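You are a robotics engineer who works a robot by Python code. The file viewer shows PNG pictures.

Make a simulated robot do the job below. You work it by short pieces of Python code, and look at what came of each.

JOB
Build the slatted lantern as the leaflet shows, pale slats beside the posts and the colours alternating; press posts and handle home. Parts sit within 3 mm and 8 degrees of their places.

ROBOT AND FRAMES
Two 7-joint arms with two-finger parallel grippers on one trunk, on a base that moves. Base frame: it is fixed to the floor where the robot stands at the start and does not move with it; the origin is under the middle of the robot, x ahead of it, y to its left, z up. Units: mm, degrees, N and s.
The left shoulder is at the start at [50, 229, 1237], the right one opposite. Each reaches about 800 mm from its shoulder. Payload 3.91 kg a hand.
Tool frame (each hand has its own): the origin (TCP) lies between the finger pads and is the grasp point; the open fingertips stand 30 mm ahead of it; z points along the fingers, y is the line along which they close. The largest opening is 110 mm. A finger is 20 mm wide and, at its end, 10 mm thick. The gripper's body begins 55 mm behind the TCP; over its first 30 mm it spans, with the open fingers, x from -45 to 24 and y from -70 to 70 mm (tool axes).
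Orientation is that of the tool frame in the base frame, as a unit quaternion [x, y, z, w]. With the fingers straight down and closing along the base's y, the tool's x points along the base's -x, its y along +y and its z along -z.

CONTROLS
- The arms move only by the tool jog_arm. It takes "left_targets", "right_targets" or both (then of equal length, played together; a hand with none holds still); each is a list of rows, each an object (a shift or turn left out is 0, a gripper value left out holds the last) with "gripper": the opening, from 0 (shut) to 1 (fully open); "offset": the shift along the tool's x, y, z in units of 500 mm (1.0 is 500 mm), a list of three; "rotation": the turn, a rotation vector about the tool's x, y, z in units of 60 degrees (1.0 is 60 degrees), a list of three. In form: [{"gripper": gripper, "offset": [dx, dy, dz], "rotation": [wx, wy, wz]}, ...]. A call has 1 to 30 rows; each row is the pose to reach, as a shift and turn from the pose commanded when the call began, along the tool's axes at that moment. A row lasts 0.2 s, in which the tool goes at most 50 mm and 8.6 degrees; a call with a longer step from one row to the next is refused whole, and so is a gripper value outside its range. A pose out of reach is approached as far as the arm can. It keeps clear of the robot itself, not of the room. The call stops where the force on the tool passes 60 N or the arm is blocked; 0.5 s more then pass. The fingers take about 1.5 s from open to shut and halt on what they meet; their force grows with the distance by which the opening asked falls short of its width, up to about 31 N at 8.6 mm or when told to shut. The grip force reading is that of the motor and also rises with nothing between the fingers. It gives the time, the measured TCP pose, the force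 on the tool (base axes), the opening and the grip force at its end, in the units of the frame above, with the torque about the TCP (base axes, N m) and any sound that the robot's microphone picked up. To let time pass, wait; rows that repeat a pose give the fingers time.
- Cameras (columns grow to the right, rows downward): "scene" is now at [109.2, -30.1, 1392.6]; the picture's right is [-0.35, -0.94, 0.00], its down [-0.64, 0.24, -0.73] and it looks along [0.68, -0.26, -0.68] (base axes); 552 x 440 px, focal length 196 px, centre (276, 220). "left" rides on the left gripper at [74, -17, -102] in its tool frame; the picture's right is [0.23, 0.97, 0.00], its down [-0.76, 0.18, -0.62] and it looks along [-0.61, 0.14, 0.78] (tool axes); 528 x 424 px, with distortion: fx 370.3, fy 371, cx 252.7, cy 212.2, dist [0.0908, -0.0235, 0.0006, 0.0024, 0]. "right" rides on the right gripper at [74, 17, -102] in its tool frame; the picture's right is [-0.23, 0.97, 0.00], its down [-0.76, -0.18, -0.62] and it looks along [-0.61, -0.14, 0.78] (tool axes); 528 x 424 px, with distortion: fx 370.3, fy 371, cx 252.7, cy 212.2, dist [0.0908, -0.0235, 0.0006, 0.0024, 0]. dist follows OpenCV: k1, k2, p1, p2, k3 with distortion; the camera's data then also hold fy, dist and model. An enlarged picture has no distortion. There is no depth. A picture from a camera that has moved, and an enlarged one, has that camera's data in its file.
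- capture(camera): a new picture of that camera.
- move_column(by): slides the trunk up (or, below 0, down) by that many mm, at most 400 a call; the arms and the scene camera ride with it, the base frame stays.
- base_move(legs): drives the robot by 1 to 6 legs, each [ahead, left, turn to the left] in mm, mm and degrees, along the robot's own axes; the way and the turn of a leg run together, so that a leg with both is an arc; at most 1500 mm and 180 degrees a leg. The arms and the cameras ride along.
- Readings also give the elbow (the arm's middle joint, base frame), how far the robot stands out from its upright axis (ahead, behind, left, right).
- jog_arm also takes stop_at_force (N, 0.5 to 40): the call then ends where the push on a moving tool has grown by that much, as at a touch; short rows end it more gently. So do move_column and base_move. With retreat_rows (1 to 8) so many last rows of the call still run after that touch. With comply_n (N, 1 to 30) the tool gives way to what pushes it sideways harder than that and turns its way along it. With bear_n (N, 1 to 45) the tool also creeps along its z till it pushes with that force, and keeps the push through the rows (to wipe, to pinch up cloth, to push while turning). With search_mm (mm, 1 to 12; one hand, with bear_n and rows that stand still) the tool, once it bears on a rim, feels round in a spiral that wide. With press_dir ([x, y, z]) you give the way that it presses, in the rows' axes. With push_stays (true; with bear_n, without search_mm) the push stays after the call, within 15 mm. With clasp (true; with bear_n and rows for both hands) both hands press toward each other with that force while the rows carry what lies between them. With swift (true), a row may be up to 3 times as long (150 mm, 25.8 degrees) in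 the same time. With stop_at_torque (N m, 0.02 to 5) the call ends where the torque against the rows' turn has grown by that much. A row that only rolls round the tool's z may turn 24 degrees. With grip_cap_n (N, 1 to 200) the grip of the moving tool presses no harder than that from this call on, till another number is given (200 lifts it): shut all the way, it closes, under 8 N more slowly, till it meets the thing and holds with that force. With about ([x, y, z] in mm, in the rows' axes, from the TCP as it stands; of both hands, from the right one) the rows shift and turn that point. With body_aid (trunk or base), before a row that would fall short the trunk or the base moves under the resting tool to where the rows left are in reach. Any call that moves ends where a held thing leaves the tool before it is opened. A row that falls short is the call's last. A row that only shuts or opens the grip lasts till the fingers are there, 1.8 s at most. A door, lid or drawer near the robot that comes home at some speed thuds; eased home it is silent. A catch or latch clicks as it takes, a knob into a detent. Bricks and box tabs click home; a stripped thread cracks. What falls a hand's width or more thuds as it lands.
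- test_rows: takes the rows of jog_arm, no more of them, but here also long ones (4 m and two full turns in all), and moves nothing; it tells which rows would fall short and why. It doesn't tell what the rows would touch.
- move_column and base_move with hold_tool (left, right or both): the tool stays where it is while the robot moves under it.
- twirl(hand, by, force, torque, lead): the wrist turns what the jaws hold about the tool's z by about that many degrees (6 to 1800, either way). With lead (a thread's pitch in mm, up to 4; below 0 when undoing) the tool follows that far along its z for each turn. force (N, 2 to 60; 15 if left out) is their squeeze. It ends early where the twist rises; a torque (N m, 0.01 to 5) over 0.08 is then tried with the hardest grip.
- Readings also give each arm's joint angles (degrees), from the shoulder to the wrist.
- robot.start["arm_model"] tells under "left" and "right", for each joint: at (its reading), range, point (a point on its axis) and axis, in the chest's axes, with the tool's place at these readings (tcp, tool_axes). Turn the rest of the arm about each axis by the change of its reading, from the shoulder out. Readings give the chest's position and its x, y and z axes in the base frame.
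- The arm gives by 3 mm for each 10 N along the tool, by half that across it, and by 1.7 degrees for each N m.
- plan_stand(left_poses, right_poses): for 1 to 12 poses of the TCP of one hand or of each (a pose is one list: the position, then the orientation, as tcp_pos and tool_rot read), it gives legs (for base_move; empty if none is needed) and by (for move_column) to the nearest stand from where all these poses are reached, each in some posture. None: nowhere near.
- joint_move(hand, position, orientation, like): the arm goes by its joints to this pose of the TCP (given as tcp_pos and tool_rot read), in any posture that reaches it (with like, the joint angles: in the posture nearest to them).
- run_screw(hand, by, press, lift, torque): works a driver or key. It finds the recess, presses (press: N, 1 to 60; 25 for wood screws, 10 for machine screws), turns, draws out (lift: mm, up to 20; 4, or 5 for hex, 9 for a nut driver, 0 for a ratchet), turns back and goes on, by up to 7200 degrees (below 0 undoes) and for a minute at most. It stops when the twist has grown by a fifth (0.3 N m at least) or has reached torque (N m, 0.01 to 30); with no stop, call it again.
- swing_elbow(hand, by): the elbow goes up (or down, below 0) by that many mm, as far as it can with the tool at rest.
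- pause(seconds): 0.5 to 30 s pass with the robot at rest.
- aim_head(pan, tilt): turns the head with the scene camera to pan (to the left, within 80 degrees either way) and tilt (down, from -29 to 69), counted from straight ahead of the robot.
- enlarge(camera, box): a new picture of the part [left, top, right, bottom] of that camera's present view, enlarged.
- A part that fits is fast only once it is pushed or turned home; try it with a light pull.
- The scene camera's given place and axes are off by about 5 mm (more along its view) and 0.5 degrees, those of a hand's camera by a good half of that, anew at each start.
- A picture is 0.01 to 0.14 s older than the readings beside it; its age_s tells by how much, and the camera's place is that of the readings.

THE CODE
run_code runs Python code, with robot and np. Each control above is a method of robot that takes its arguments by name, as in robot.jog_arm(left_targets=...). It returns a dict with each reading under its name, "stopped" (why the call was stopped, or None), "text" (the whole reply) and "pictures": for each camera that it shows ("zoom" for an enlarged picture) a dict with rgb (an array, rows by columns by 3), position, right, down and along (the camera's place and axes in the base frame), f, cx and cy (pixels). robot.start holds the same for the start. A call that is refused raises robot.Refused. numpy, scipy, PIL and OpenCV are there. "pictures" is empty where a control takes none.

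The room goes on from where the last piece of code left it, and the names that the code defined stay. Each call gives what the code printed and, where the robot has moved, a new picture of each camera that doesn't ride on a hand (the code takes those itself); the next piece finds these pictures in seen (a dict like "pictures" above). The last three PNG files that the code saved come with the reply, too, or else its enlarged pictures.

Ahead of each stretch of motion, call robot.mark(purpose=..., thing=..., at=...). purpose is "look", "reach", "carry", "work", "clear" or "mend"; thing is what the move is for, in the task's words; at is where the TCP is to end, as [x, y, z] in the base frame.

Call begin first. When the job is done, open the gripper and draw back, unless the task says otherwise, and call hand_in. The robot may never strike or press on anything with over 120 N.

Request:
begin()

```text
The code runs in /workdir/runs/start0.
time: 0.0
left_tcp_pos: [414.1, 37.0, 1148.8]
left_tool_rot: [-0.001, 1.0, 0.0, 0.0]
left_contact_force: [0.3, -0.2, 0.1]
left_wrist_torque: [0.03, 0.01, 0.01]
left_gripper_width: 109.9
left_grasp_force: 0.1
left_joint angles: [143.8, 4.8, -137.2, 99.4, -31.7, 59.0, -127.3]
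left_elbow: [241.6, 240.2, 1481.2]
right_tcp_pos: [313.8, -610.6, 1052.8]
right_tool_rot: [0.0, 1.0, -0.001, 0.0]
right_contact_force: [1.0, 0.4, 0.2]
right_wrist_torque: [0.02, 0.0, 0.02]
right_gripper_width: 110.0
right_grasp_force: 0.1
right_joint angles: [-20.4, 135.6, -39.7, 88.6, -22.4, 47.8, 140.5]
right_elbow: [136.0, -457.5, 1431.4]
trunk travel left (down, up): [-457.0, 46.0]
robot x, y, heading: [-1.2, -0.1, 0.3]
stands out: [464.0, 295.0, 303.0, 681.0]
chest position: [-0.1, 1.0, 1237.4]
chest axes: [[1.0, 0.0, 0.0], [0.0, 1.0, 0.0], [0.0, 0.0, 1.0]]
head pan, tilt: [-20.6, 43.1]
at 0 s; pictures: scene
```

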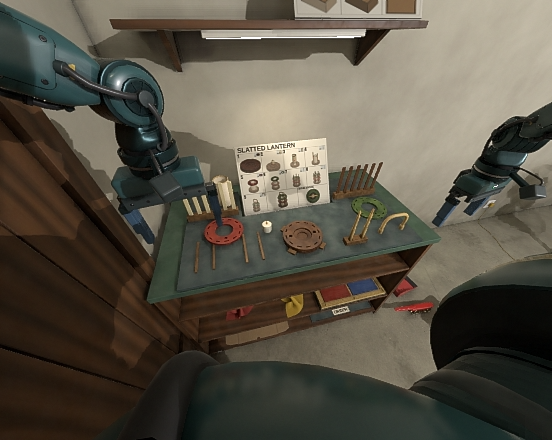

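```python
r=robot.enlarge(camera="scene",box=[228,130,338,220])
print(r['text'])
r2=robot.enlarge(camera="scene",box=[170,160,300,285])
r3=robot.enlarge(camera="scene",box=[290,150,430,270])
print(robot.start.keys())
print(robot.start['arm_model'])
```

```text
4.89 times; it has an f, cx and cy of its own
dict_keys(['stopped', 'text', 'time', 'left_tcp_pos', 'left_tool_rot', 'left_contact_force', 'left_wrist_torque', 'left_gripper_width', 'left_grasp_force', 'left_joint angles', 'left_elbow', 'right_tcp_pos', 'right_tool_rot', 'right_contact_force', 'right_wrist_torque', 'right_gripper_width', 'right_grasp_force', 'right_joint angles', 'right_elbow', 'trunk travel left (down, up)', 'robot x, y, heading', 'stands out', 'chest position', 'chest axes', 'head pan, tilt', 'pictures', 'arm_model'])
{'left': {'at': [143.8, 4.79, -137.2, 99.37, -31.73, 59.04, -127.32], 'range': [[-66.0, 170.0], [-23.0, 147.0], [-147.0, 147.0], [2.0, 144.0], [-164.0, 164.0], [-115.0, 115.0], [-172.0, 172.0]], 'point': [[50.0, 164.6, 0.0], [50.0, 229.0, 0.0], [104.7, 236.8, 74.8], [245.0, 241.3, 241.5], [308.7, 175.3, 206.9], [415.0, 36.3, 102.1], [415.1, 36.3, 47.1]], 'axis': [[0.0, -1.0, 0.0], [-0.807, 0.0, 0.5906], [-0.5886, -0.0834, -0.8041], [0.5121, 0.7312, -0.4507], [-0.5214, 0.6816, 0.5134], [0.7946, 0.6072, 0.0008], [-0.0014, 0.0005, 1.0]], 'slides': [False, False, False, False, False, False, False], 'tcp': [415.3, 36.2, -87.9], 'tool_axes': [[-1.0, -0.0011, -0.0014], [-0.0011, 1.0, -0.0005], [0.0014, -0.0005, -1.0]]}, 'right': {'at': [-20.42, 135.56, -39.69, 88.65, -22.43, 47.77, 140.46], 'range': [[-66.0, 170.0], [-23.0, 147.0], [-147.0, 147.0], [2.0, 144.0], [-164.0, 164.0], [-115.0, 115.0], [-172.0, 172.0]], 'point': [[50.0, -164.6, 0.0], [50.0, -229.0, 0.0], [73.2, -294.1, 62.2], [138.5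, -455.2, 193.7], [198.0, -514.3, 142.9], [314.5, -610.7, 5.9], [314.5, -610.7, -49.1]], 'axis': [[0.0, -1.0, 0.0], [-0.9372, 0.0, 0.3489], [0.2491, -0.7002, 0.6691], [0.7864, 0.5494, 0.2822], [0.5709, -0.4724, -0.6715], [0.637, 0.7708, -0.0006], [0.0002, -0.001, -1.0]], 'slides': [False, False, False, False, False, False, False], 'tcp': [314.6, -610.9, -184.1], 'tool_axes': [[-1.0, 0.0005, -0.0002], [0.0005, 1.0, -0.001], [0.0002, -0.001, -1.0]]}}
at 0 s; pictures: 002_zoom.png, 003_zoom.png, 004_zoom.png
```

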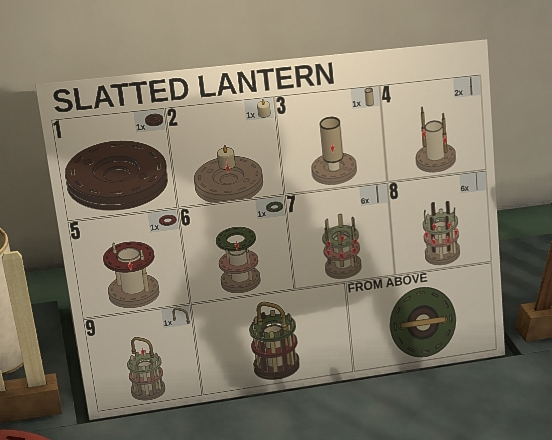

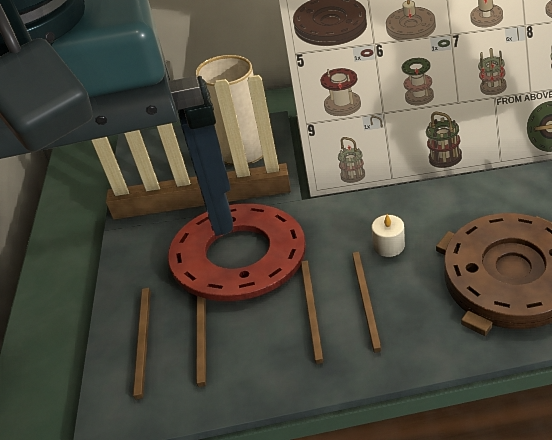

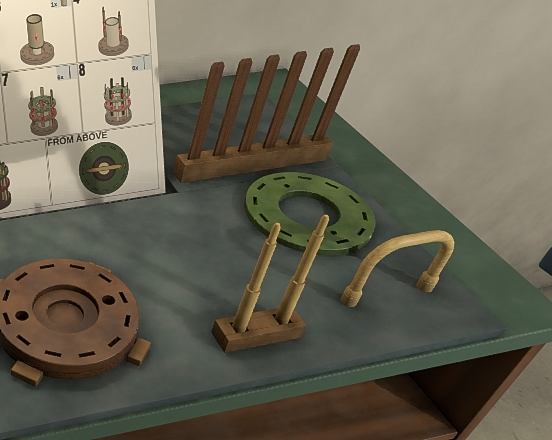

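```python
from PIL import Image
import cv2
def save(p,name,scale=1):
    im=Image.fromarray(p['rgb'])
    if scale!=1: im=im.resize((int(im.width*scale),int(im.height*scale)),Image.LANCZOS)
    im.save(name)
a=robot.enlarge(camera="scene",box=[236,140,328,214])['pictures']['zoom']
save(a,'leaf.png',2.5)
L=robot.capture(camera='left')['pictures']['left']; R=robot.capture(camera='right')['pictures']['right']
save(L,'L.png',1.5); save(R,'R.png',1.5)
print({k:v for k,v in L.items() if k!='rgb'})
print({k:v for k,v in a.items() if k!='rgb'})
print({k:v for k,v in robot.start['pictures']['scene'].items() if k!='rgb'})
```

```text
{'position': array([ 341.5,   18.6, 1251.5]), 'right': array([-0.2277,  0.9737, -0.0026]), 'down': array([0.7603, 0.1794, 0.6243]), 'along': array([ 0.6083,  0.1402, -0.7812]), 'f': 370.3, 'cx': 252.7, 'cy': 212.2, 'fy': 371.0, 'dist': array([ 0.0908, -0.0235,  0.0006,  0.0024,  0.    ]), 'model': 'radial', 'age_s': 0.026}
{'position': array([ 109.2,  -30.1, 1392.6]), 'right': array([-0.3523, -0.9359,  0.    ]), 'down': array([-0.64  ,  0.241 , -0.7296]), 'along': array([ 0.6828, -0.2571, -0.6839]), 'f': 1164.4, 'cx': 240.3, 'cy': 475.7, 'age_s': 0.04}
{'position': array([ 109.2,  -30.1, 1392.6]), 'right': array([-0.3523, -0.9359,  0.    ]), 'down': array([-0.64  ,  0.241 , -0.7296]), 'along': array([ 0.6828, -0.2571, -0.6839]), 'f': 195.8, 'cx': 276.0, 'cy': 220.0, 'age_s': 0.04}
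at 0 s; pictures: leaf.png, L.png, R.png
```

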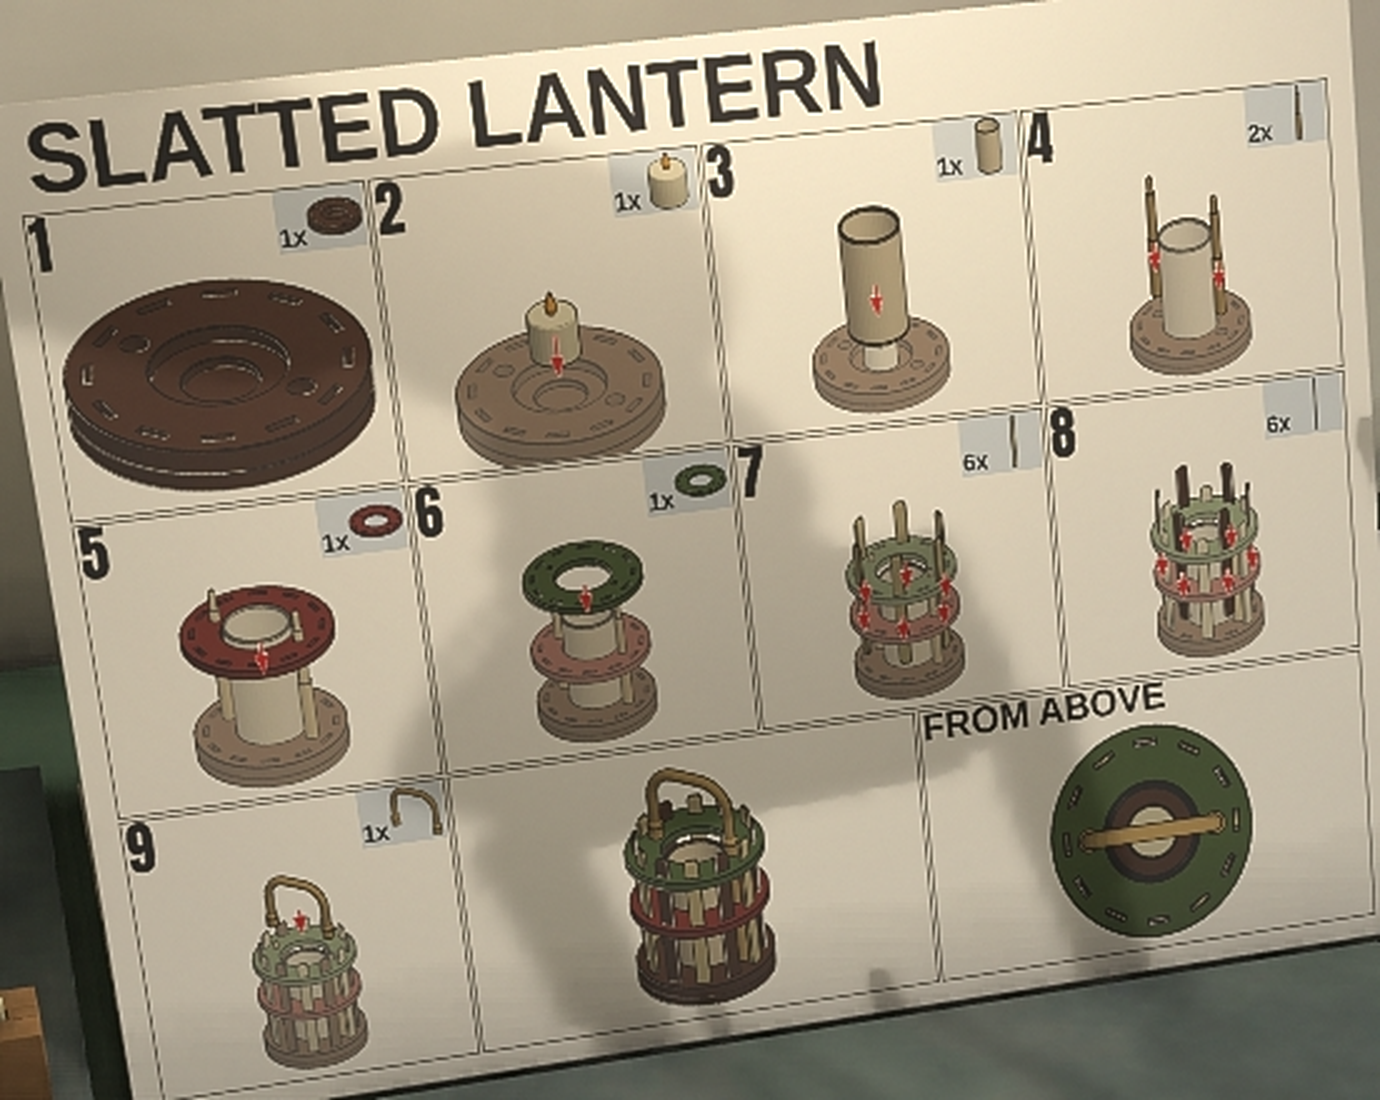

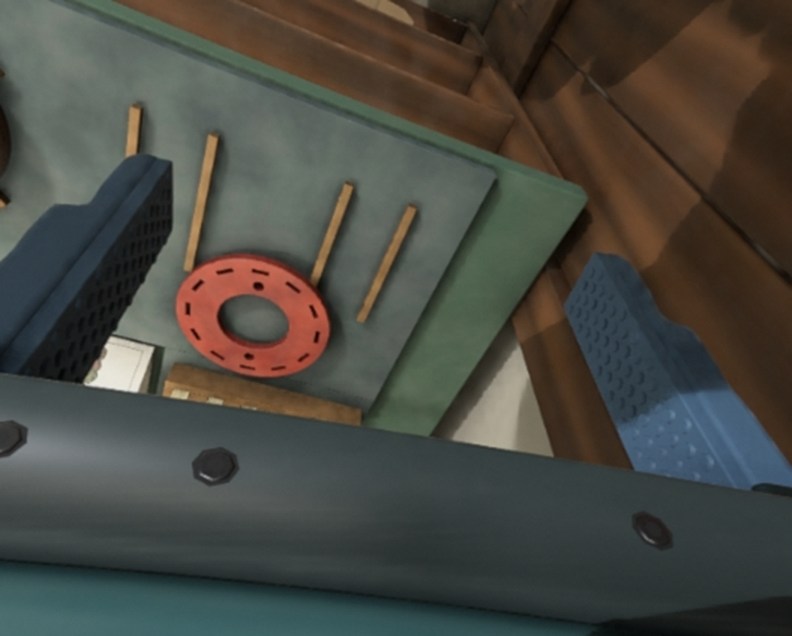

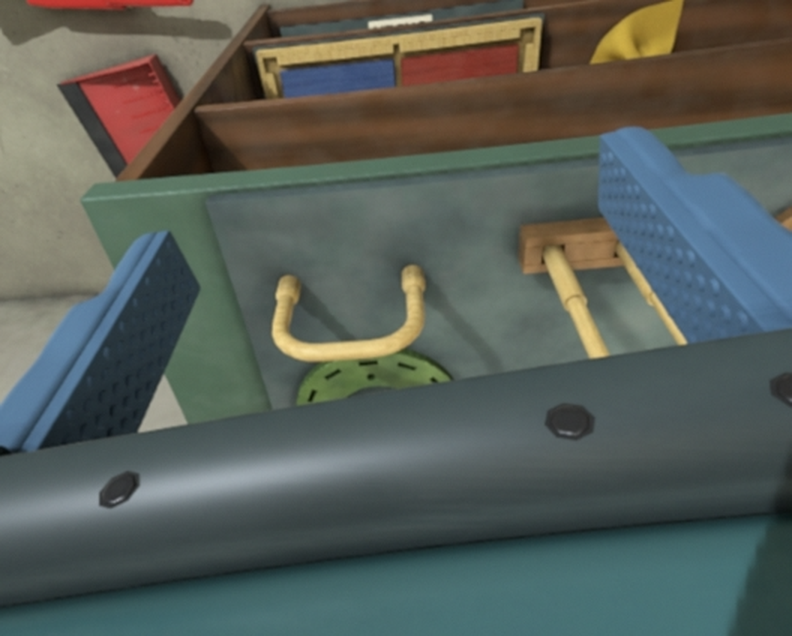

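```python
def zoom(cam,box,name=None,scale=2):
    p=robot.enlarge(camera=cam,box=[int(b) for b in box])['pictures']['zoom']
    if name: save(p,name,scale)
    return p
Z={}
Z['base']=zoom('scene',[256,202,348,275],'a.png')
Z['rt']=zoom('scene',[330,185,422,258],'b.png')
Z['lt']=zoom('scene',[176,170,268,243],'c.png')
```

```text
at 0 s; pictures: a.png, b.png, c.png
```

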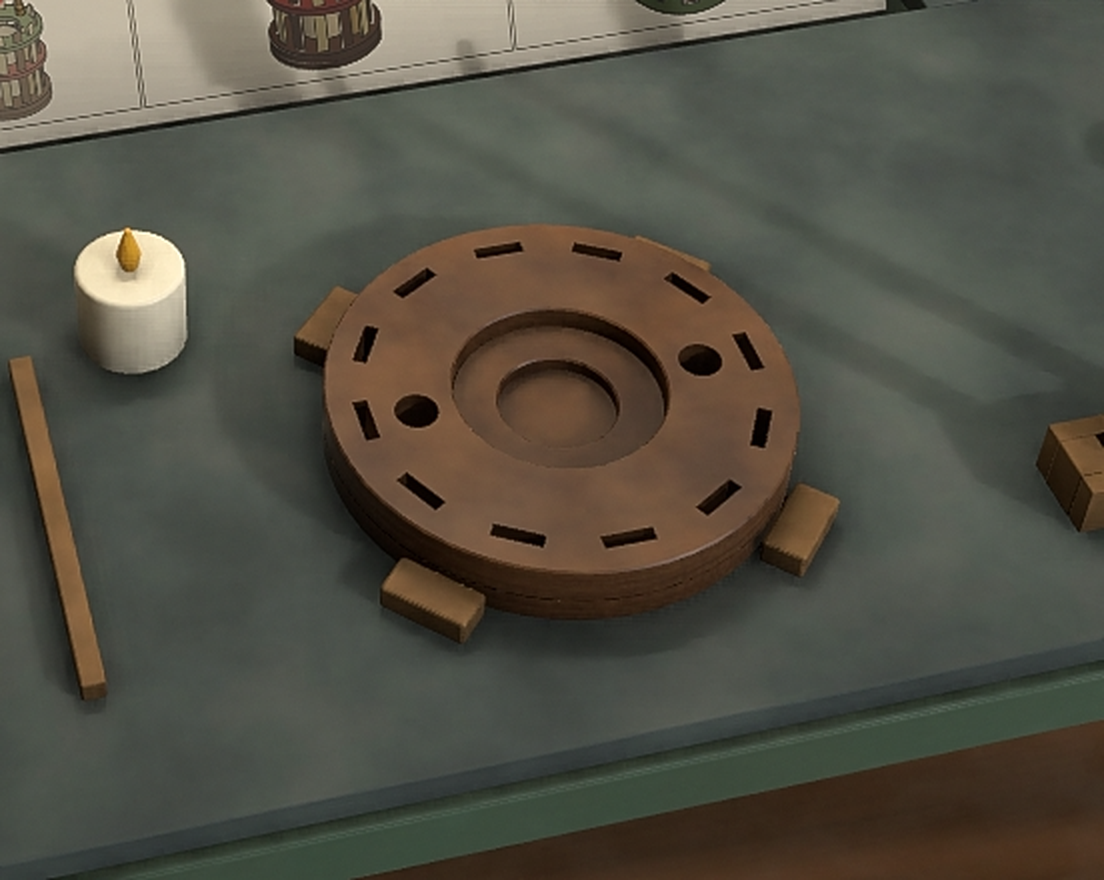

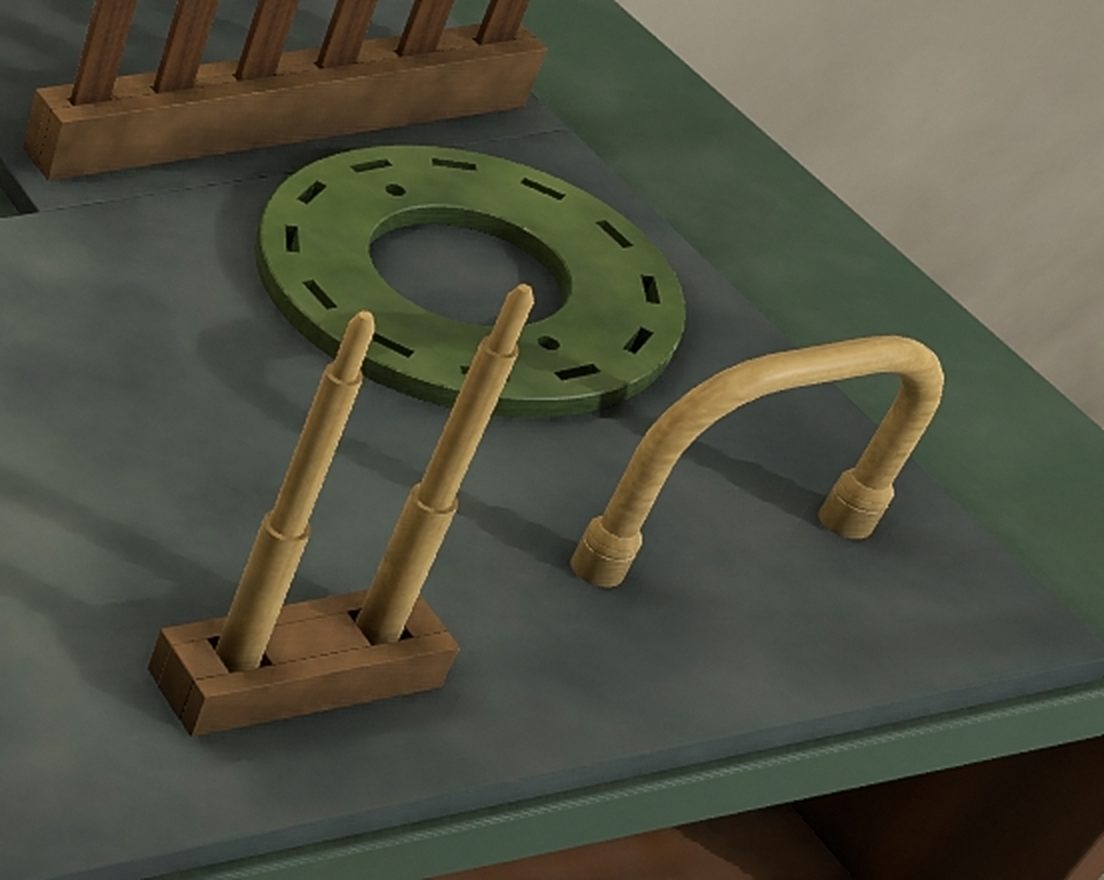

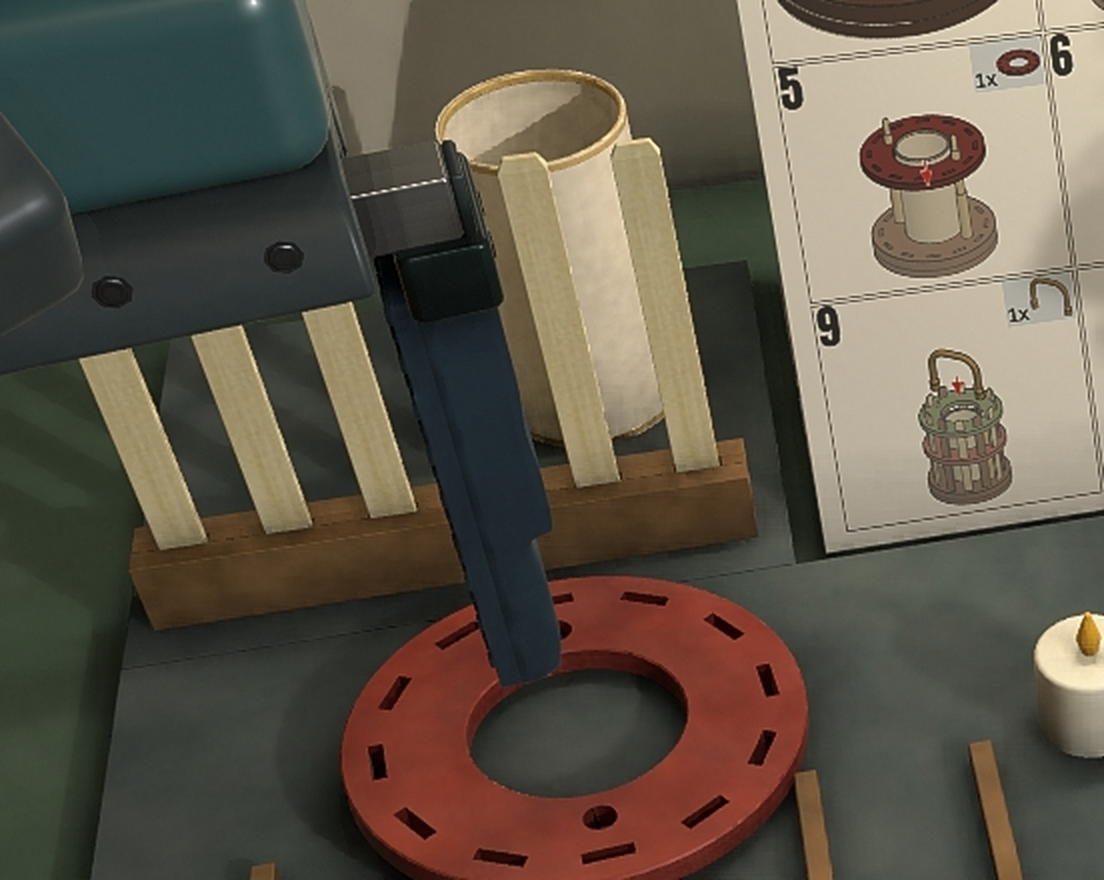

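```python
Z['Lring']=zoom('left',[100,150,240,262],'a.png')
Z['Rh']=zoom('right',[165,150,325,278],'b.png')
Z['ring']=zoom('scene',[180,208,272,281],'c.png')
for k in ['Lring','Rh']: print({kk:v for kk,v in Z[k].items() if kk!='rgb'}, Z[k]['rgb'].shape)
```

```text
{'position': array([ 341.5,   18.6, 1251.5]), 'right': array([-0.2277,  0.9737, -0.0026]), 'down': array([0.7603, 0.1794, 0.6243]), 'along': array([ 0.6083,  0.1402, -0.7812]), 'f': 1409.7, 'cx': 575.3, 'cy': 235.9, 'age_s': 0.026} (425, 528, 3)
{'position': array([ 240.5, -593.8, 1154.9]), 'right': array([ 2.288e-01,  9.734e-01, -7.000e-04]), 'down': array([ 0.7612, -0.1785,  0.6234]), 'along': array([ 0.6068, -0.1432, -0.7819]), 'f': 1227.0, 'cx': 289.4, 'cy': 206.7, 'age_s': 0.043} (425, 528, 3)
at 0 s; pictures: a.png, b.png, c.png
```

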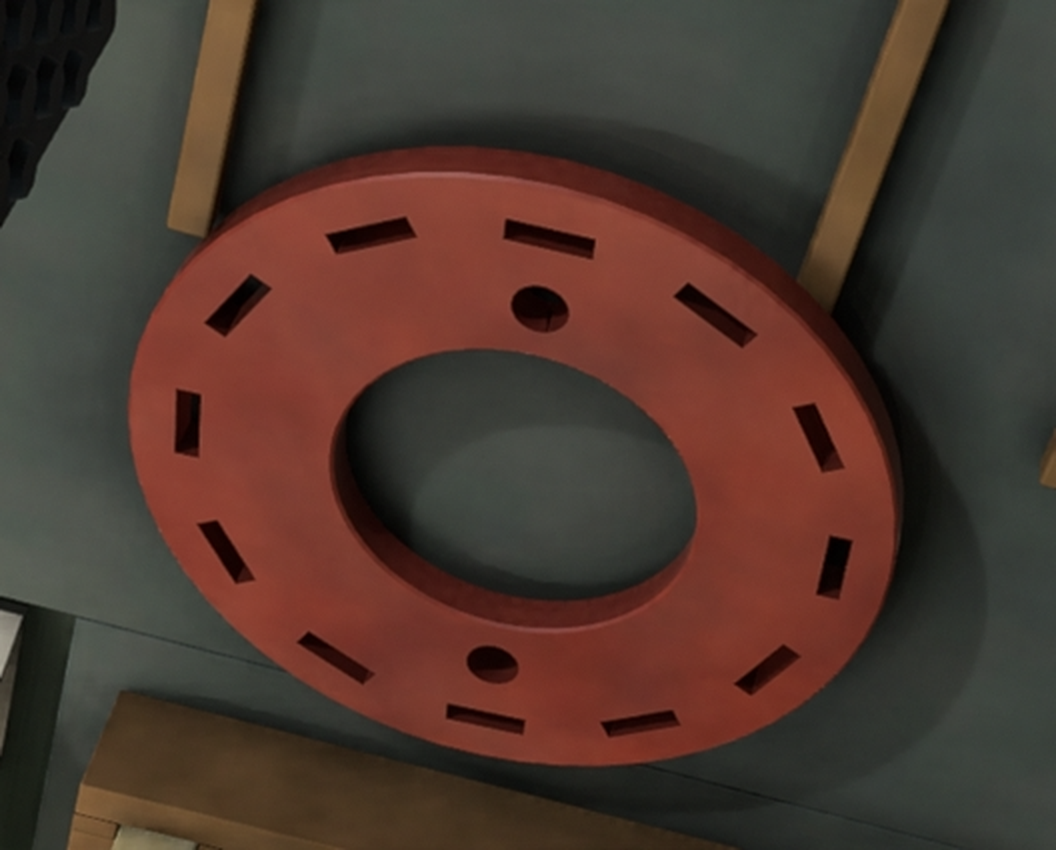

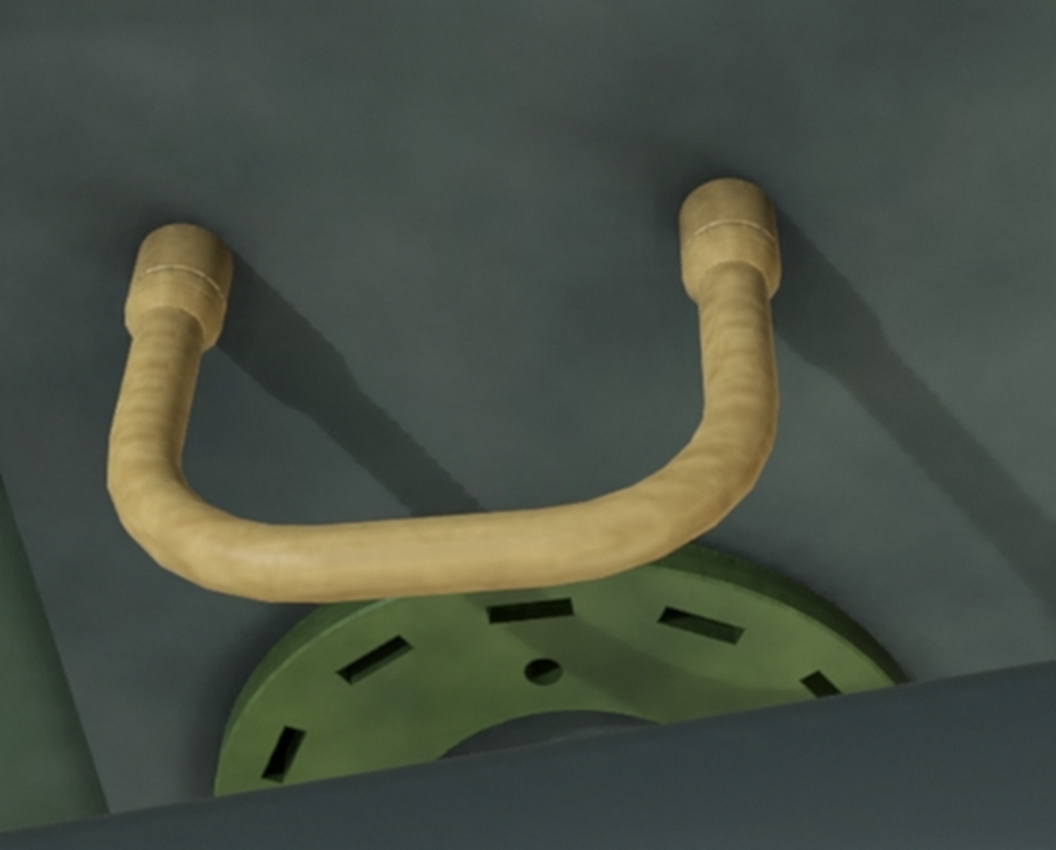

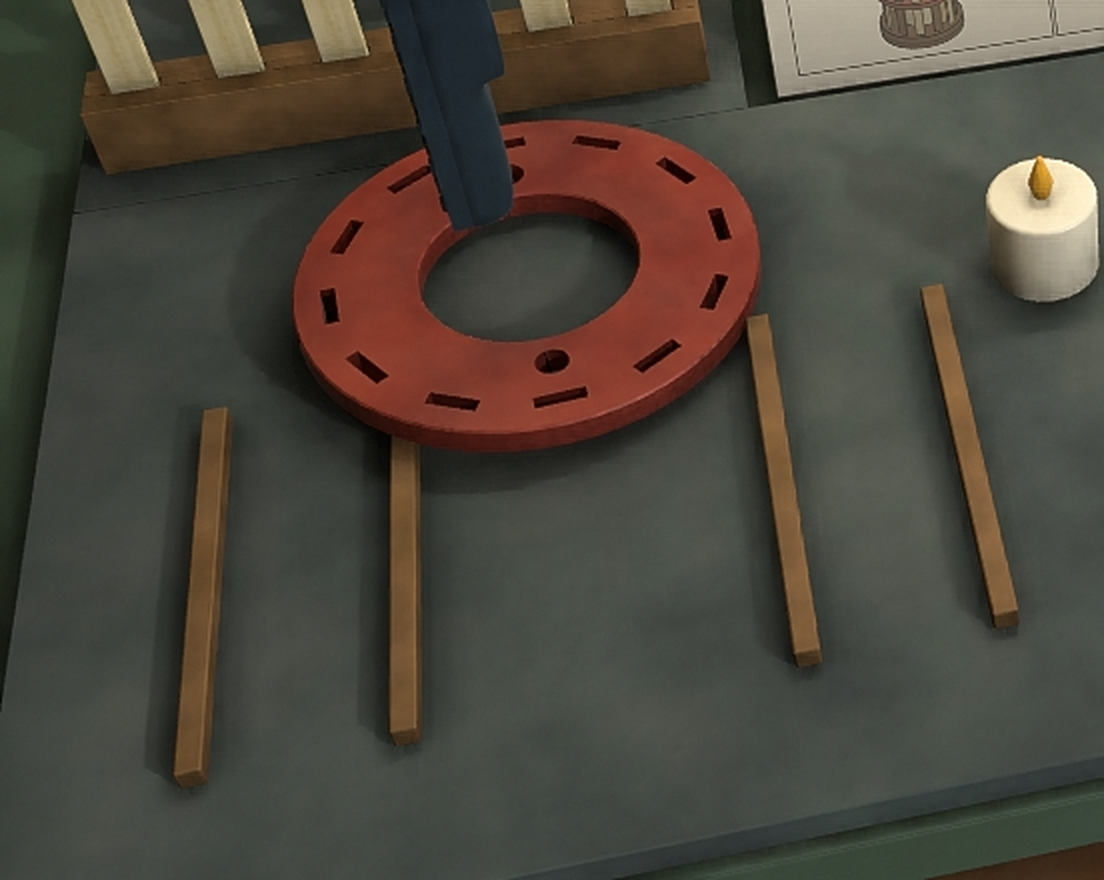

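```python
from scipy.spatial.transform import Rotation as Rot
from scipy.optimize import least_squares
from scipy import ndimage as ndi
np.set_printoptions(precision=2,suppress=True,linewidth=160)
def ray(p,u,v):
    # u,v in pixel-index coordinates (+0.5 = continuous)
    if 'dist' in p and p.get('dist') is not None:
        K=np.array([[p['f'],0,p['cx']],[0,p['fy'],p['cy']],[0,0,1]])
        x,y=cv2.undistortPoints(np.array([[[u,v]]],float),K,np.array(p['dist']))[0,0]
    else:
        x=(u-p['cx'])/p['f']; y=(v-p['cy'])/p['f']
    d=np.array(p['along'])+x*np.array(p['right'])+y*np.array(p['down'])
    return np.array(p['position'],float),d/np.linalg.norm(d)
def proj(p,X):
    X=np.atleast_2d(X)-np.array(p['position'])
    z=X@p['along']; x=X@p['right']/z; y=X@p['down']/z
    if 'dist' in p and p.get('dist') is not None:
        k1,k2,p1,p2,k3=p['dist']; r2=x*x+y*y; s=1+k1*r2+k2*r2*r2
        x,y=x*s+2*p1*x*y+p2*(r2+2*x*x), y*s+p1*(r2+2*y*y)+2*p2*x*y
        return np.c_[p['f']*x+p['cx'],p['fy']*y+p['cy']]
    return np.c_[p['f']*x+p['cx'],p['f']*y+p['cy']]
def onz(p,u,v,z):
    o,d=ray(p,u,v); return o+d*(z-o[2])/d[2]
def tri(*obs):
    A=np.zeros((3,3));b=np.zeros(3);rs=[]
    for p,u,v in obs:
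        o,d=ray(p,u,v);M=np.eye(3)-np.outer(d,d);A+=M;b+=M@o;rs.append((o,M))
    X=np.linalg.solve(A,b)
    return X,[round(float(np.linalg.norm(M@(X-o))),2) for o,M in rs]
def blob(p,u,v,rad=22,frac=0.5):
    # centroid of the dark opening near (u,v); continuous coordinates
    g=p['rgb'].astype(float).sum(2)
    u0,v0=int(u),int(v); H,W=g.shape
    y0,y1,x0,x1=max(0,v0-rad),min(H,v0+rad+1),max(0,u0-rad),min(W,u0+rad+1)
    s=g[y0:y1,x0:x1]; bg=np.median(s)
    lo=g[v0-1:v0+2,u0-1:u0+2].mean()
    m=s<bg*0.72
    lab,n=ndi.label(m); l=lab[v0-y0,u0-x0]
    if l==0: return None
    mm=ndi.binary_fill_holes(lab==l)
    yy,xx=np.nonzero(mm)
    return np.array([xx.mean()+x0+0.5,yy.mean()+y0+0.5]),mm.sum()
Lpts=np.array([(549,239),(715,315),(818,437),(834,567),(767,670),(640,723),(485,719),(336,658),(226,552),(187,423),(238,305),(371,234)])/2
Spts=np.array([(560,397),(452,402),(367,367),(330,305),(347,237),(407,180),(-1,-1),(596,143),(676,169),(720,223),(714,291),(657,356)])/2
Lb=[blob(Z['Lring'],*q,rad=32) for q in Lpts]
Sb=[blob(Z['ring'],*q) if q[0]>0 else None for q in Spts]
for i in range(12):
    if Sb[i] and Lb[i]:
        print(i,Lb[i],Sb[i],tri((Z['Lring'],*Lb[i][0]),(Z['ring'],*Sb[i][0])))
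print(tri((Z['Lring'],540/2,309/2),(Z['ring'],552/2,362/2)))
print('handle feet', tri((Z['Rh'],730/2,235/2),(Z['rt'],607/2,548/2)), tri((Z['Rh'],178/2,285/2),(Z['rt'],857/2,502/2)))
print('green hole', tri((Z['Rh'],543/2,671/2),(Z['rt'],548/2,343/2)))
print('green slot', tri((Z['Rh'],530/2,611/2),(Z['rt'],577/2,373/2)))
print('stick end', tri((Z['Lring'],187/2,231/2),(Z['ring'],758/2,316/2)))
```

```text
0 (array([274.7 , 119.53]), np.int64(482)) (array([280.46, 198.65]), np.int64(143)) (array([683.72, -27.81, 770.94]), [1.25, 1.25])
1 (array([357.77, 157.75]), np.int64(459)) (array([226.18, 200.9 ]), np.int64(152)) (array([696.43,   7.86, 769.18]), [1.23, 1.23])
2 (array([409.22, 218.77]), np.int64(413)) (array([183.54, 183.69]), np.int64(139)) (array([726.58,  34.02, 765.55]), [1.18, 1.18])
3 (array([417.15, 283.74]), np.int64(370)) (array([164.99, 152.96]), np.int64(125)) (array([767.62,  43.63, 759.9 ]), [1.2, 1.2])
4 (array([383.69, 335.05]), np.int64(330)) (array([173.4 , 118.66]), np.int64(122)) (array([804.18,  33.62, 758.04]), [1.58, 1.58])
5 (array([320.4 , 361.74]), np.int64(307)) (array([205.72,  80.8 ]), np.int64(920)) (array([798.63,   5.16, 790.38]), [1.02, 1.02])
7 (array([167.86, 328.94]), np.int64(321)) (array([298.46,  71.39]), np.int64(104)) (array([813.13, -64.63, 767.88]), [1.99, 1.99])
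8 (array([113.09, 275.82]), np.int64(352)) (array([338.11,  85.39]), np.int64(104)) (array([784.62, -89.94, 769.61]), [1.86, 1.86])
9 (array([ 93.88, 211.82]), np.int64(401)) (array([359.91, 112.23]), np.int64(114)) (array([749.29, -98.93, 770.22]), [1.74, 1.74])
10 (array([118.99, 152.82]), np.int64(436)) (array([357.17, 146.01]), np.int64(129)) (array([714.22, -89.05, 771.66]), [1.61, 1.61])
11 (array([185.71, 117.79]), np.int64(473)) (array([328.61, 178.01]), np.int64(133)) (array([690.29, -63.11, 771.87]), [1.4, 1.4])
(array([702.34, -27.95, 769.92]), [1.45, 1.45])
handle feet (array([ 474.54, -622.77,  815.6 ]), [1.72, 1.72]) (array([ 459.52, -714.42,  820.18]), [1.13, 1.13])
green hole (array([ 566.76, -677.8 ,  815.28]), [1.69, 1.69])
green slot (array([ 549.91, -676.21,  815.55]), [1.25, 1.25])
stick end (array([ 702.36, -101.49,  765.71]), [1.28, 1.28])
at 0 s; pictures: none, as the robot has not moved
```

```python
S=robot.start['pictures']['scene']
zt=807
for n,(u,v) in dict(tabFL=(148,301),tabFR=(441,238),tabBR=(366,166),matFL=(176,290),matFR=(424,240),leafL=(245,216),leafR=(331,202)).items(): print(n,onz(S,u,v,zt))
B=Z['base']
bs=np.array([(747,351),(688,288),(597,252),(498,249),(415,283),(366,344),(366,420),(421,491),(518,536),(629,537),(718,497),(762,428)])/2
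Bb=[blob(B,*q)[0] for q in bs]
for z in (zt+20,):
    P=np.array([onz(B,*q,z) for q in Bb]); c=P.mean(0); print(c,np.linalg.norm(P-c,axis=1), np.degrees(np.arctan2((P-c)[:,1],(P-c)[:,0])))
    for q in [(416,411),(700,360)]:
        b=blob(B,q[0]/2,q[1]/2); print(b,onz(B,*b[0],z))
print('candle top',onz(B,131/2,268/2,zt+32),'bottom front',onz(B,135/2,373/2,zt))
T=Z['rt']
print('post rack',[onz(T,u/2,v/2,zt) for u,v in [(193,736),(443,686),(149,668)]])
print('dark rack',[onz(T,u/2,v/2,zt) for u,v in [(48,180),(527,107),(27,148)]])
T=Z['lt']
print('pale rack',[onz(T,u/2,v/2,zt) for u,v in [(153,629),(757,536)]])
print('shade bottom',onz(T,600/2,440/2,zt))
T=Z['ring']
print('red slots',[onz(T,*b[0],zt+10) for b in Sb if b])
print('sticks',[onz(T,u/2,v/2,zt) for u,v in [(190,788),(405,745),(807,667),(1006,628)]],[onz(T,u/2,v/2,zt+6) for u,v in [(216,409),(758,316),(932,286)]])
Z['dark']=zoom('scene',[320,148,412,221],'a.png')
Z['shade']=zoom('scene',[200,165,260,225],'b.png')
```

```text
tabFL [494.37 239.86 807.  ]
tabFR [ 364.26 -828.31  807.  ]
tabBR [ 955.26 -944.57  807.  ]
matFL [502.14 160.22 807.  ]
matFR [ 380.32 -755.83  807.  ]
leafL [ 767.15 -129.76  807.  ]
leafR [ 719.34 -544.8   807.  ]
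[ 562.07 -312.47  827.  ] [65.81 65.84 65.62 65.36 65.33 65.56 65.75 65.81 65.58 65.37 65.34 65.56] [ -97.18  -67.23  -37.58   -7.47   22.87   52.94   82.83  112.67  142.47  172.5  -157.16 -127.14]
(array([208.28, 205.57]), np.int64(291)) [ 568.25 -263.99  827.  ]
(array([350.07, 180.09]), np.int64(274)) [ 555.98 -360.87  827.  ]
candle top [ 651.8  -195.18  839.  ] bottom front [ 634.25 -189.61  807.  ]
post rack [array([ 462.34, -449.66,  807.  ]), array([ 451.25, -538.21,  807.  ]), array([ 491.49, -453.18,  807.  ])]
dark rack [array([ 729.04, -567.93,  807.  ]), array([ 701.13, -786.8 ,  807.  ]), array([ 750.93, -571.88,  807.  ])]
pale rack [array([813.33, 107.48, 807.  ]), array([ 786.41, -107.29,  807.  ])]
shade bottom [864.18 -62.23 807.  ]
red slots [array([640.27, -27.02, 817.  ]), array([650.64,   5.92, 817.  ]), array([675.27,  29.71, 817.  ]), array([707.51,  37.91, 817.  ]), array([738.45,  28.85, 817.  ]), array([769.06,   2.85, 817.  ]), array([755.59, -60.75, 817.  ]), array([731.23, -84.26, 817.  ]), array([699.4 , -92.63, 817.  ]), array([668.55, -83.64, 817.  ]), array([646.9 , -59.69, 817.  ])]
sticks [array([541.61,  97.11, 807.  ]), array([534.43,  38.45, 807.  ]), array([519.59, -75.99, 807.  ]), array([ 512.05, -135.15,  807.  ])] [array([678.16,  77.89, 813.  ]), array([656.45, -95.21, 813.  ]), array([ 649.19, -153.71,  813.  ])]
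at 0 s; pictures: a.png, b.png
```

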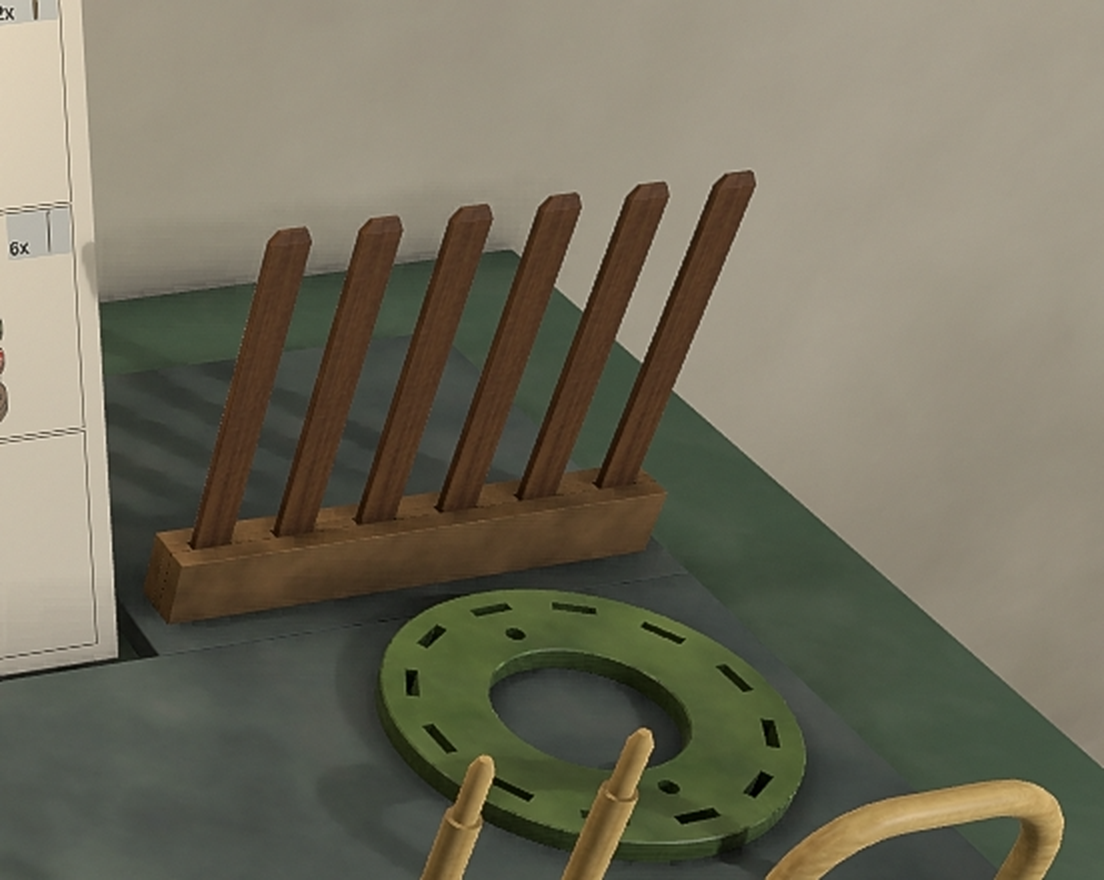

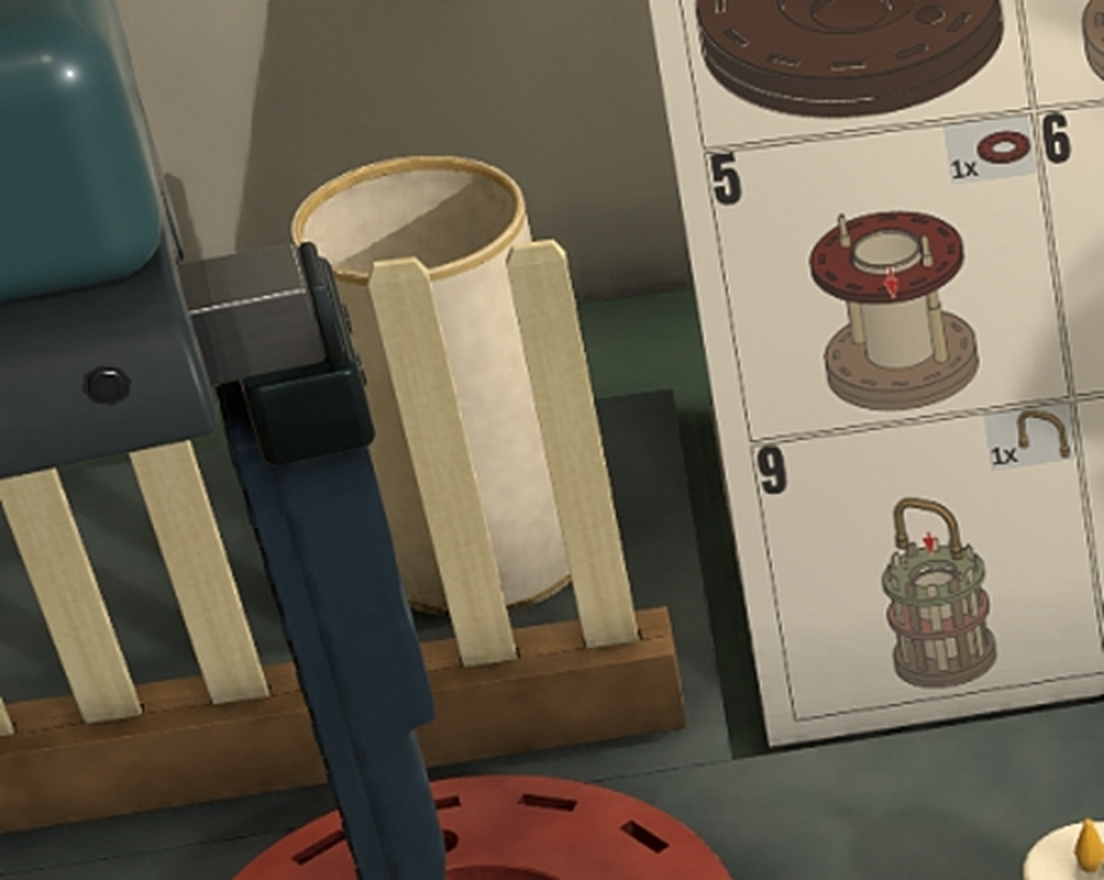

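```python
th=np.radians(-7.2)
C0=np.array([562.,-312.5,0]); ex=np.array([np.cos(th),np.sin(th),0]); ey=np.array([-np.sin(th),np.cos(th),0]); ez=np.array([0,0,1.])
def W(x,y,z): return C0+x*ex+y*ey+z*ez
def Tb(P): P=np.array(P)-C0; return np.array([P@ex,P@ey,P[2]])
R0=Rot.from_quat([0,1,0,0])
def ori(yaw=0,tilt=0,roll=0):
    # yaw about vertical from the table's x'; tilt: fingers lean toward the hand's forward direction; roll about fingers
    return Rot.from_euler('z',np.degrees(th)+yaw,degrees=True)*Rot.from_euler('y',-tilt,degrees=True)*R0*Rot.from_euler('z',roll,degrees=True)
def pose(P,R): return [float(x) for x in P]+[float(x) for x in R.as_quat()]
def ps(l=None,r=None):
    kw={}
    if l: kw['left_poses']=l
    if r: kw['right_poses']=r
    try:
        o=robot.plan_stand(**kw); return o['text']
    except robot.Refused as e: return 'REF '+str(e)
print(ori(0,30).apply([0,0,1]))
Lsl=[pose(W(208,249,960),ori(-90)),pose(W(208,429,960),ori(-90)),pose(W(208,429,1000),ori(-90))]
Rsl=[pose(W(208,-249,960),ori(90)),pose(W(208,-429,960),ori(90)),pose(W(208,-429,1000),ori(90))]
Lc=[pose(W(0,-65,1130),ori(0)),pose(W(0,-65,980),ori(0)),pose(W(65,0,1130),ori(-90))]
Rc=[pose(W(0,65,1130),ori(0)),pose(W(0,65,980),ori(0)),pose(W(65,0,1130),ori(90))]
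print('Lsl',ps(Lsl)); print('Rsl',ps(None,Rsl)); print('both',ps(Lsl,Rsl)); print('L+c',ps(Lsl+Lc)); print('R+c',ps(None,Rsl+Rc))
print('all',ps(Lsl+Lc,Rsl+Rc))
print('shade down',ps([pose(W(302,290,930),ori(0))]))
print('shade 45',ps([pose(W(302,290,930),ori(0,45))]))
print('far',ps([pose(W(450,0,930),ori(0))]))
print('far2',ps([pose(W(650,0,930),ori(0))]))
```

```text
[ 0.5  -0.06 -0.87]
Lsl legs: [[150.0, -75.0, 0.0], [0.0, 0.0, -60.0]]
by: 0.0
Rsl legs: [[150.0, -300.0, 0.0], [0.0, 0.0, 30.0]]
by: 0.0
both legs: None
by: None
L+c legs: [[150.0, -75.0, 0.0], [0.0, 0.0, -60.0]]
by: 0.0
R+c legs: [[150.0, -300.0, 0.0], [0.0, 0.0, 30.0]]
by: 0.0
all legs: None
by: None
shade down legs: [[150.0, -75.0, 0.0], [0.0, 0.0, -60.0]]
by: -100.0
shade 45 legs: [[150.0, -75.0, 0.0], [0.0, 0.0, -30.0]]
by: -100.0
far legs: None
by: None
far2 legs: None
by: None
at 0 s; pictures: scene
```

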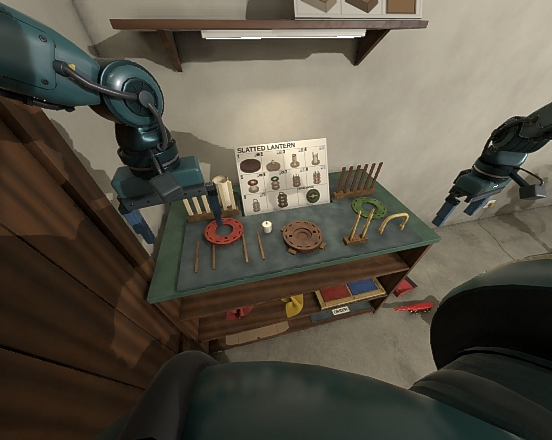

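```python
def onvert(p,u,v,xy):
    o,d=ray(p,u,v); t=((np.array(xy[:2])-o[:2])@d[:2])/(d[:2]@d[:2]); X=o+t*d
    return X[2], float(np.linalg.norm(X[:2]-np.array(xy[:2])))
T=Z['rt']
c=onz(T,193/2,736/2,zt); h=onvert(T,205/2,699/2,c); print('rack h',h)
for nm,pts in dict(p1=[(241,652),(286,530),(344,378),(365,313)],p2=[(383,627),(436,501),(499,347),(524,286)]).items():
    b=onz(T,pts[0][0]/2,pts[0][1]/2,h[0]); print(nm,b,Tb(b),[onvert(T,u/2,v/2,b) for u,v in pts[1:]])
f1=onz(T,598/2,570/2,zt); f2=onz(T,846/2,521/2,zt); print('handle',Tb(f1),Tb(f2),np.linalg.norm(f1-f2),onvert(T,815/2,362/2,(f1+f2)/2))
T=Z['dark']
c=onz(T,170/2,624/2,zt); h=onvert(T,183/2,567/2,c); print('rack h',h)
for a,b in [((214,543),(291,229)),((620,483),(738,172))]:
    q=onz(T,a[0]/2,a[1]/2,h[0]); print(Tb(q),onvert(T,b[0]/2,b[1]/2,q))
T=Z['shade']
q=onz(T,492/2,555/2,zt); print('shade',Tb(q),onvert(T,409/2,219/2,q))
c=onz(B,560/2,618/2,zt); print('base h',onvert(B,562/2,574/2,c))
for n,(u,v) in dict(wardfloor=(208,345),ward2=(196,350),tableleg=(215,352),legR=(375,312)).items(): print(n,Tb(onz(S,u,v,0)))
print('table back',Tb(onz(S,366,166,zt)),'FL',Tb(onz(S,148,301,zt)),'FR',Tb(onz(S,441,238,zt)))
def onx(p,u,v,x):
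    o,d=ray(p,u,v); t=(x-Tb(o)[0])/(d@ex); return Tb(o+t*d)
print('shelf',onx(S,178,71,470),onx(S,354,66,470),onx(S,140,28,470),[onx(S,111,20,x) for x in (200,270,330)])
print('leaflet top',[onx(S,236,148,x) for x in (220,260,300)],[onx(S,327,138,x) for x in (220,260,300)], Tb(onz(S,246,216,zt)),Tb(onz(S,331,202,zt)))
Z['w']=zoom('scene',[60,180,260,380],'a.png',1.5)
```

```text
rack h (np.float64(824.8350291315246), 0.5987989394367019)
p1 [ 475.19 -471.77  824.84] [ -66.16 -168.89  824.84] [(np.float64(880.3787592154031), 0.6931480664048747), (np.float64(942.4533281463496), 0.9843020047176883), (np.float64(966.419624859732), 2.0208103558990027)]
p2 [ 468.   -521.26  824.84] [ -67.1  -218.89  824.84] [(np.float64(881.9847365271), 0.8791558867448779), (np.float64(944.1800691541927), 2.2694750742321506), (np.float64(966.8637244363872), 2.765646911799071)]
handle [ -47.64 -318.34  807.  ] [ -47.06 -416.7   807.  ] 98.36321535329961 (np.float64(889.7155496062455), 3.374948559809263)
rack h (np.float64(835.4333499787772), 0.553304418318606)
[ 210.13 -252.44  835.43] (np.float64(974.5066877406387), 1.8178784202391949)
[ 210.22 -437.84  835.43] (np.float64(975.0749047445192), 1.8134142338448656)
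shade [296.79 285.16 807.  ] (np.float64(934.544044252051), 2.4284772613254804)
base h (np.float64(828.3000593632838), 1.3813351998640804)
wardfloor [-41.72 550.16   0.  ]
ward2 [-52.06 620.84   0.  ]
tableleg [-89.54 508.45   0.  ]
legR [-105.27 -572.28   -0.  ]
table back [ 469.38 -577.8   807.  ] FL [-136.33  539.53  807.  ] FR [-131.54 -536.53  807.  ]
shelf [ 470.    364.2  1300.37] [ 470.   -347.48 1300.46] [ 470.    442.97 1412.37] [array([ 200.  ,  434.19, 1419.1 ]), array([ 270.  ,  455.74, 1421.81]), array([ 330.  ,  474.21, 1424.14])]
leaflet top [array([ 220.  ,  202.87, 1100.24]), array([ 260.  ,  201.71, 1083.64]), array([ 300.  ,  200.54, 1067.05])] [array([ 220.  , -148.28, 1105.24]), array([ 260.  , -169.38, 1088.92]), array([ 300.  , -190.48, 1072.61])] [179.59 202.67 807.  ] [ 185.21 -210.75  807.  ]
at 0 s; pictures: a.png
```

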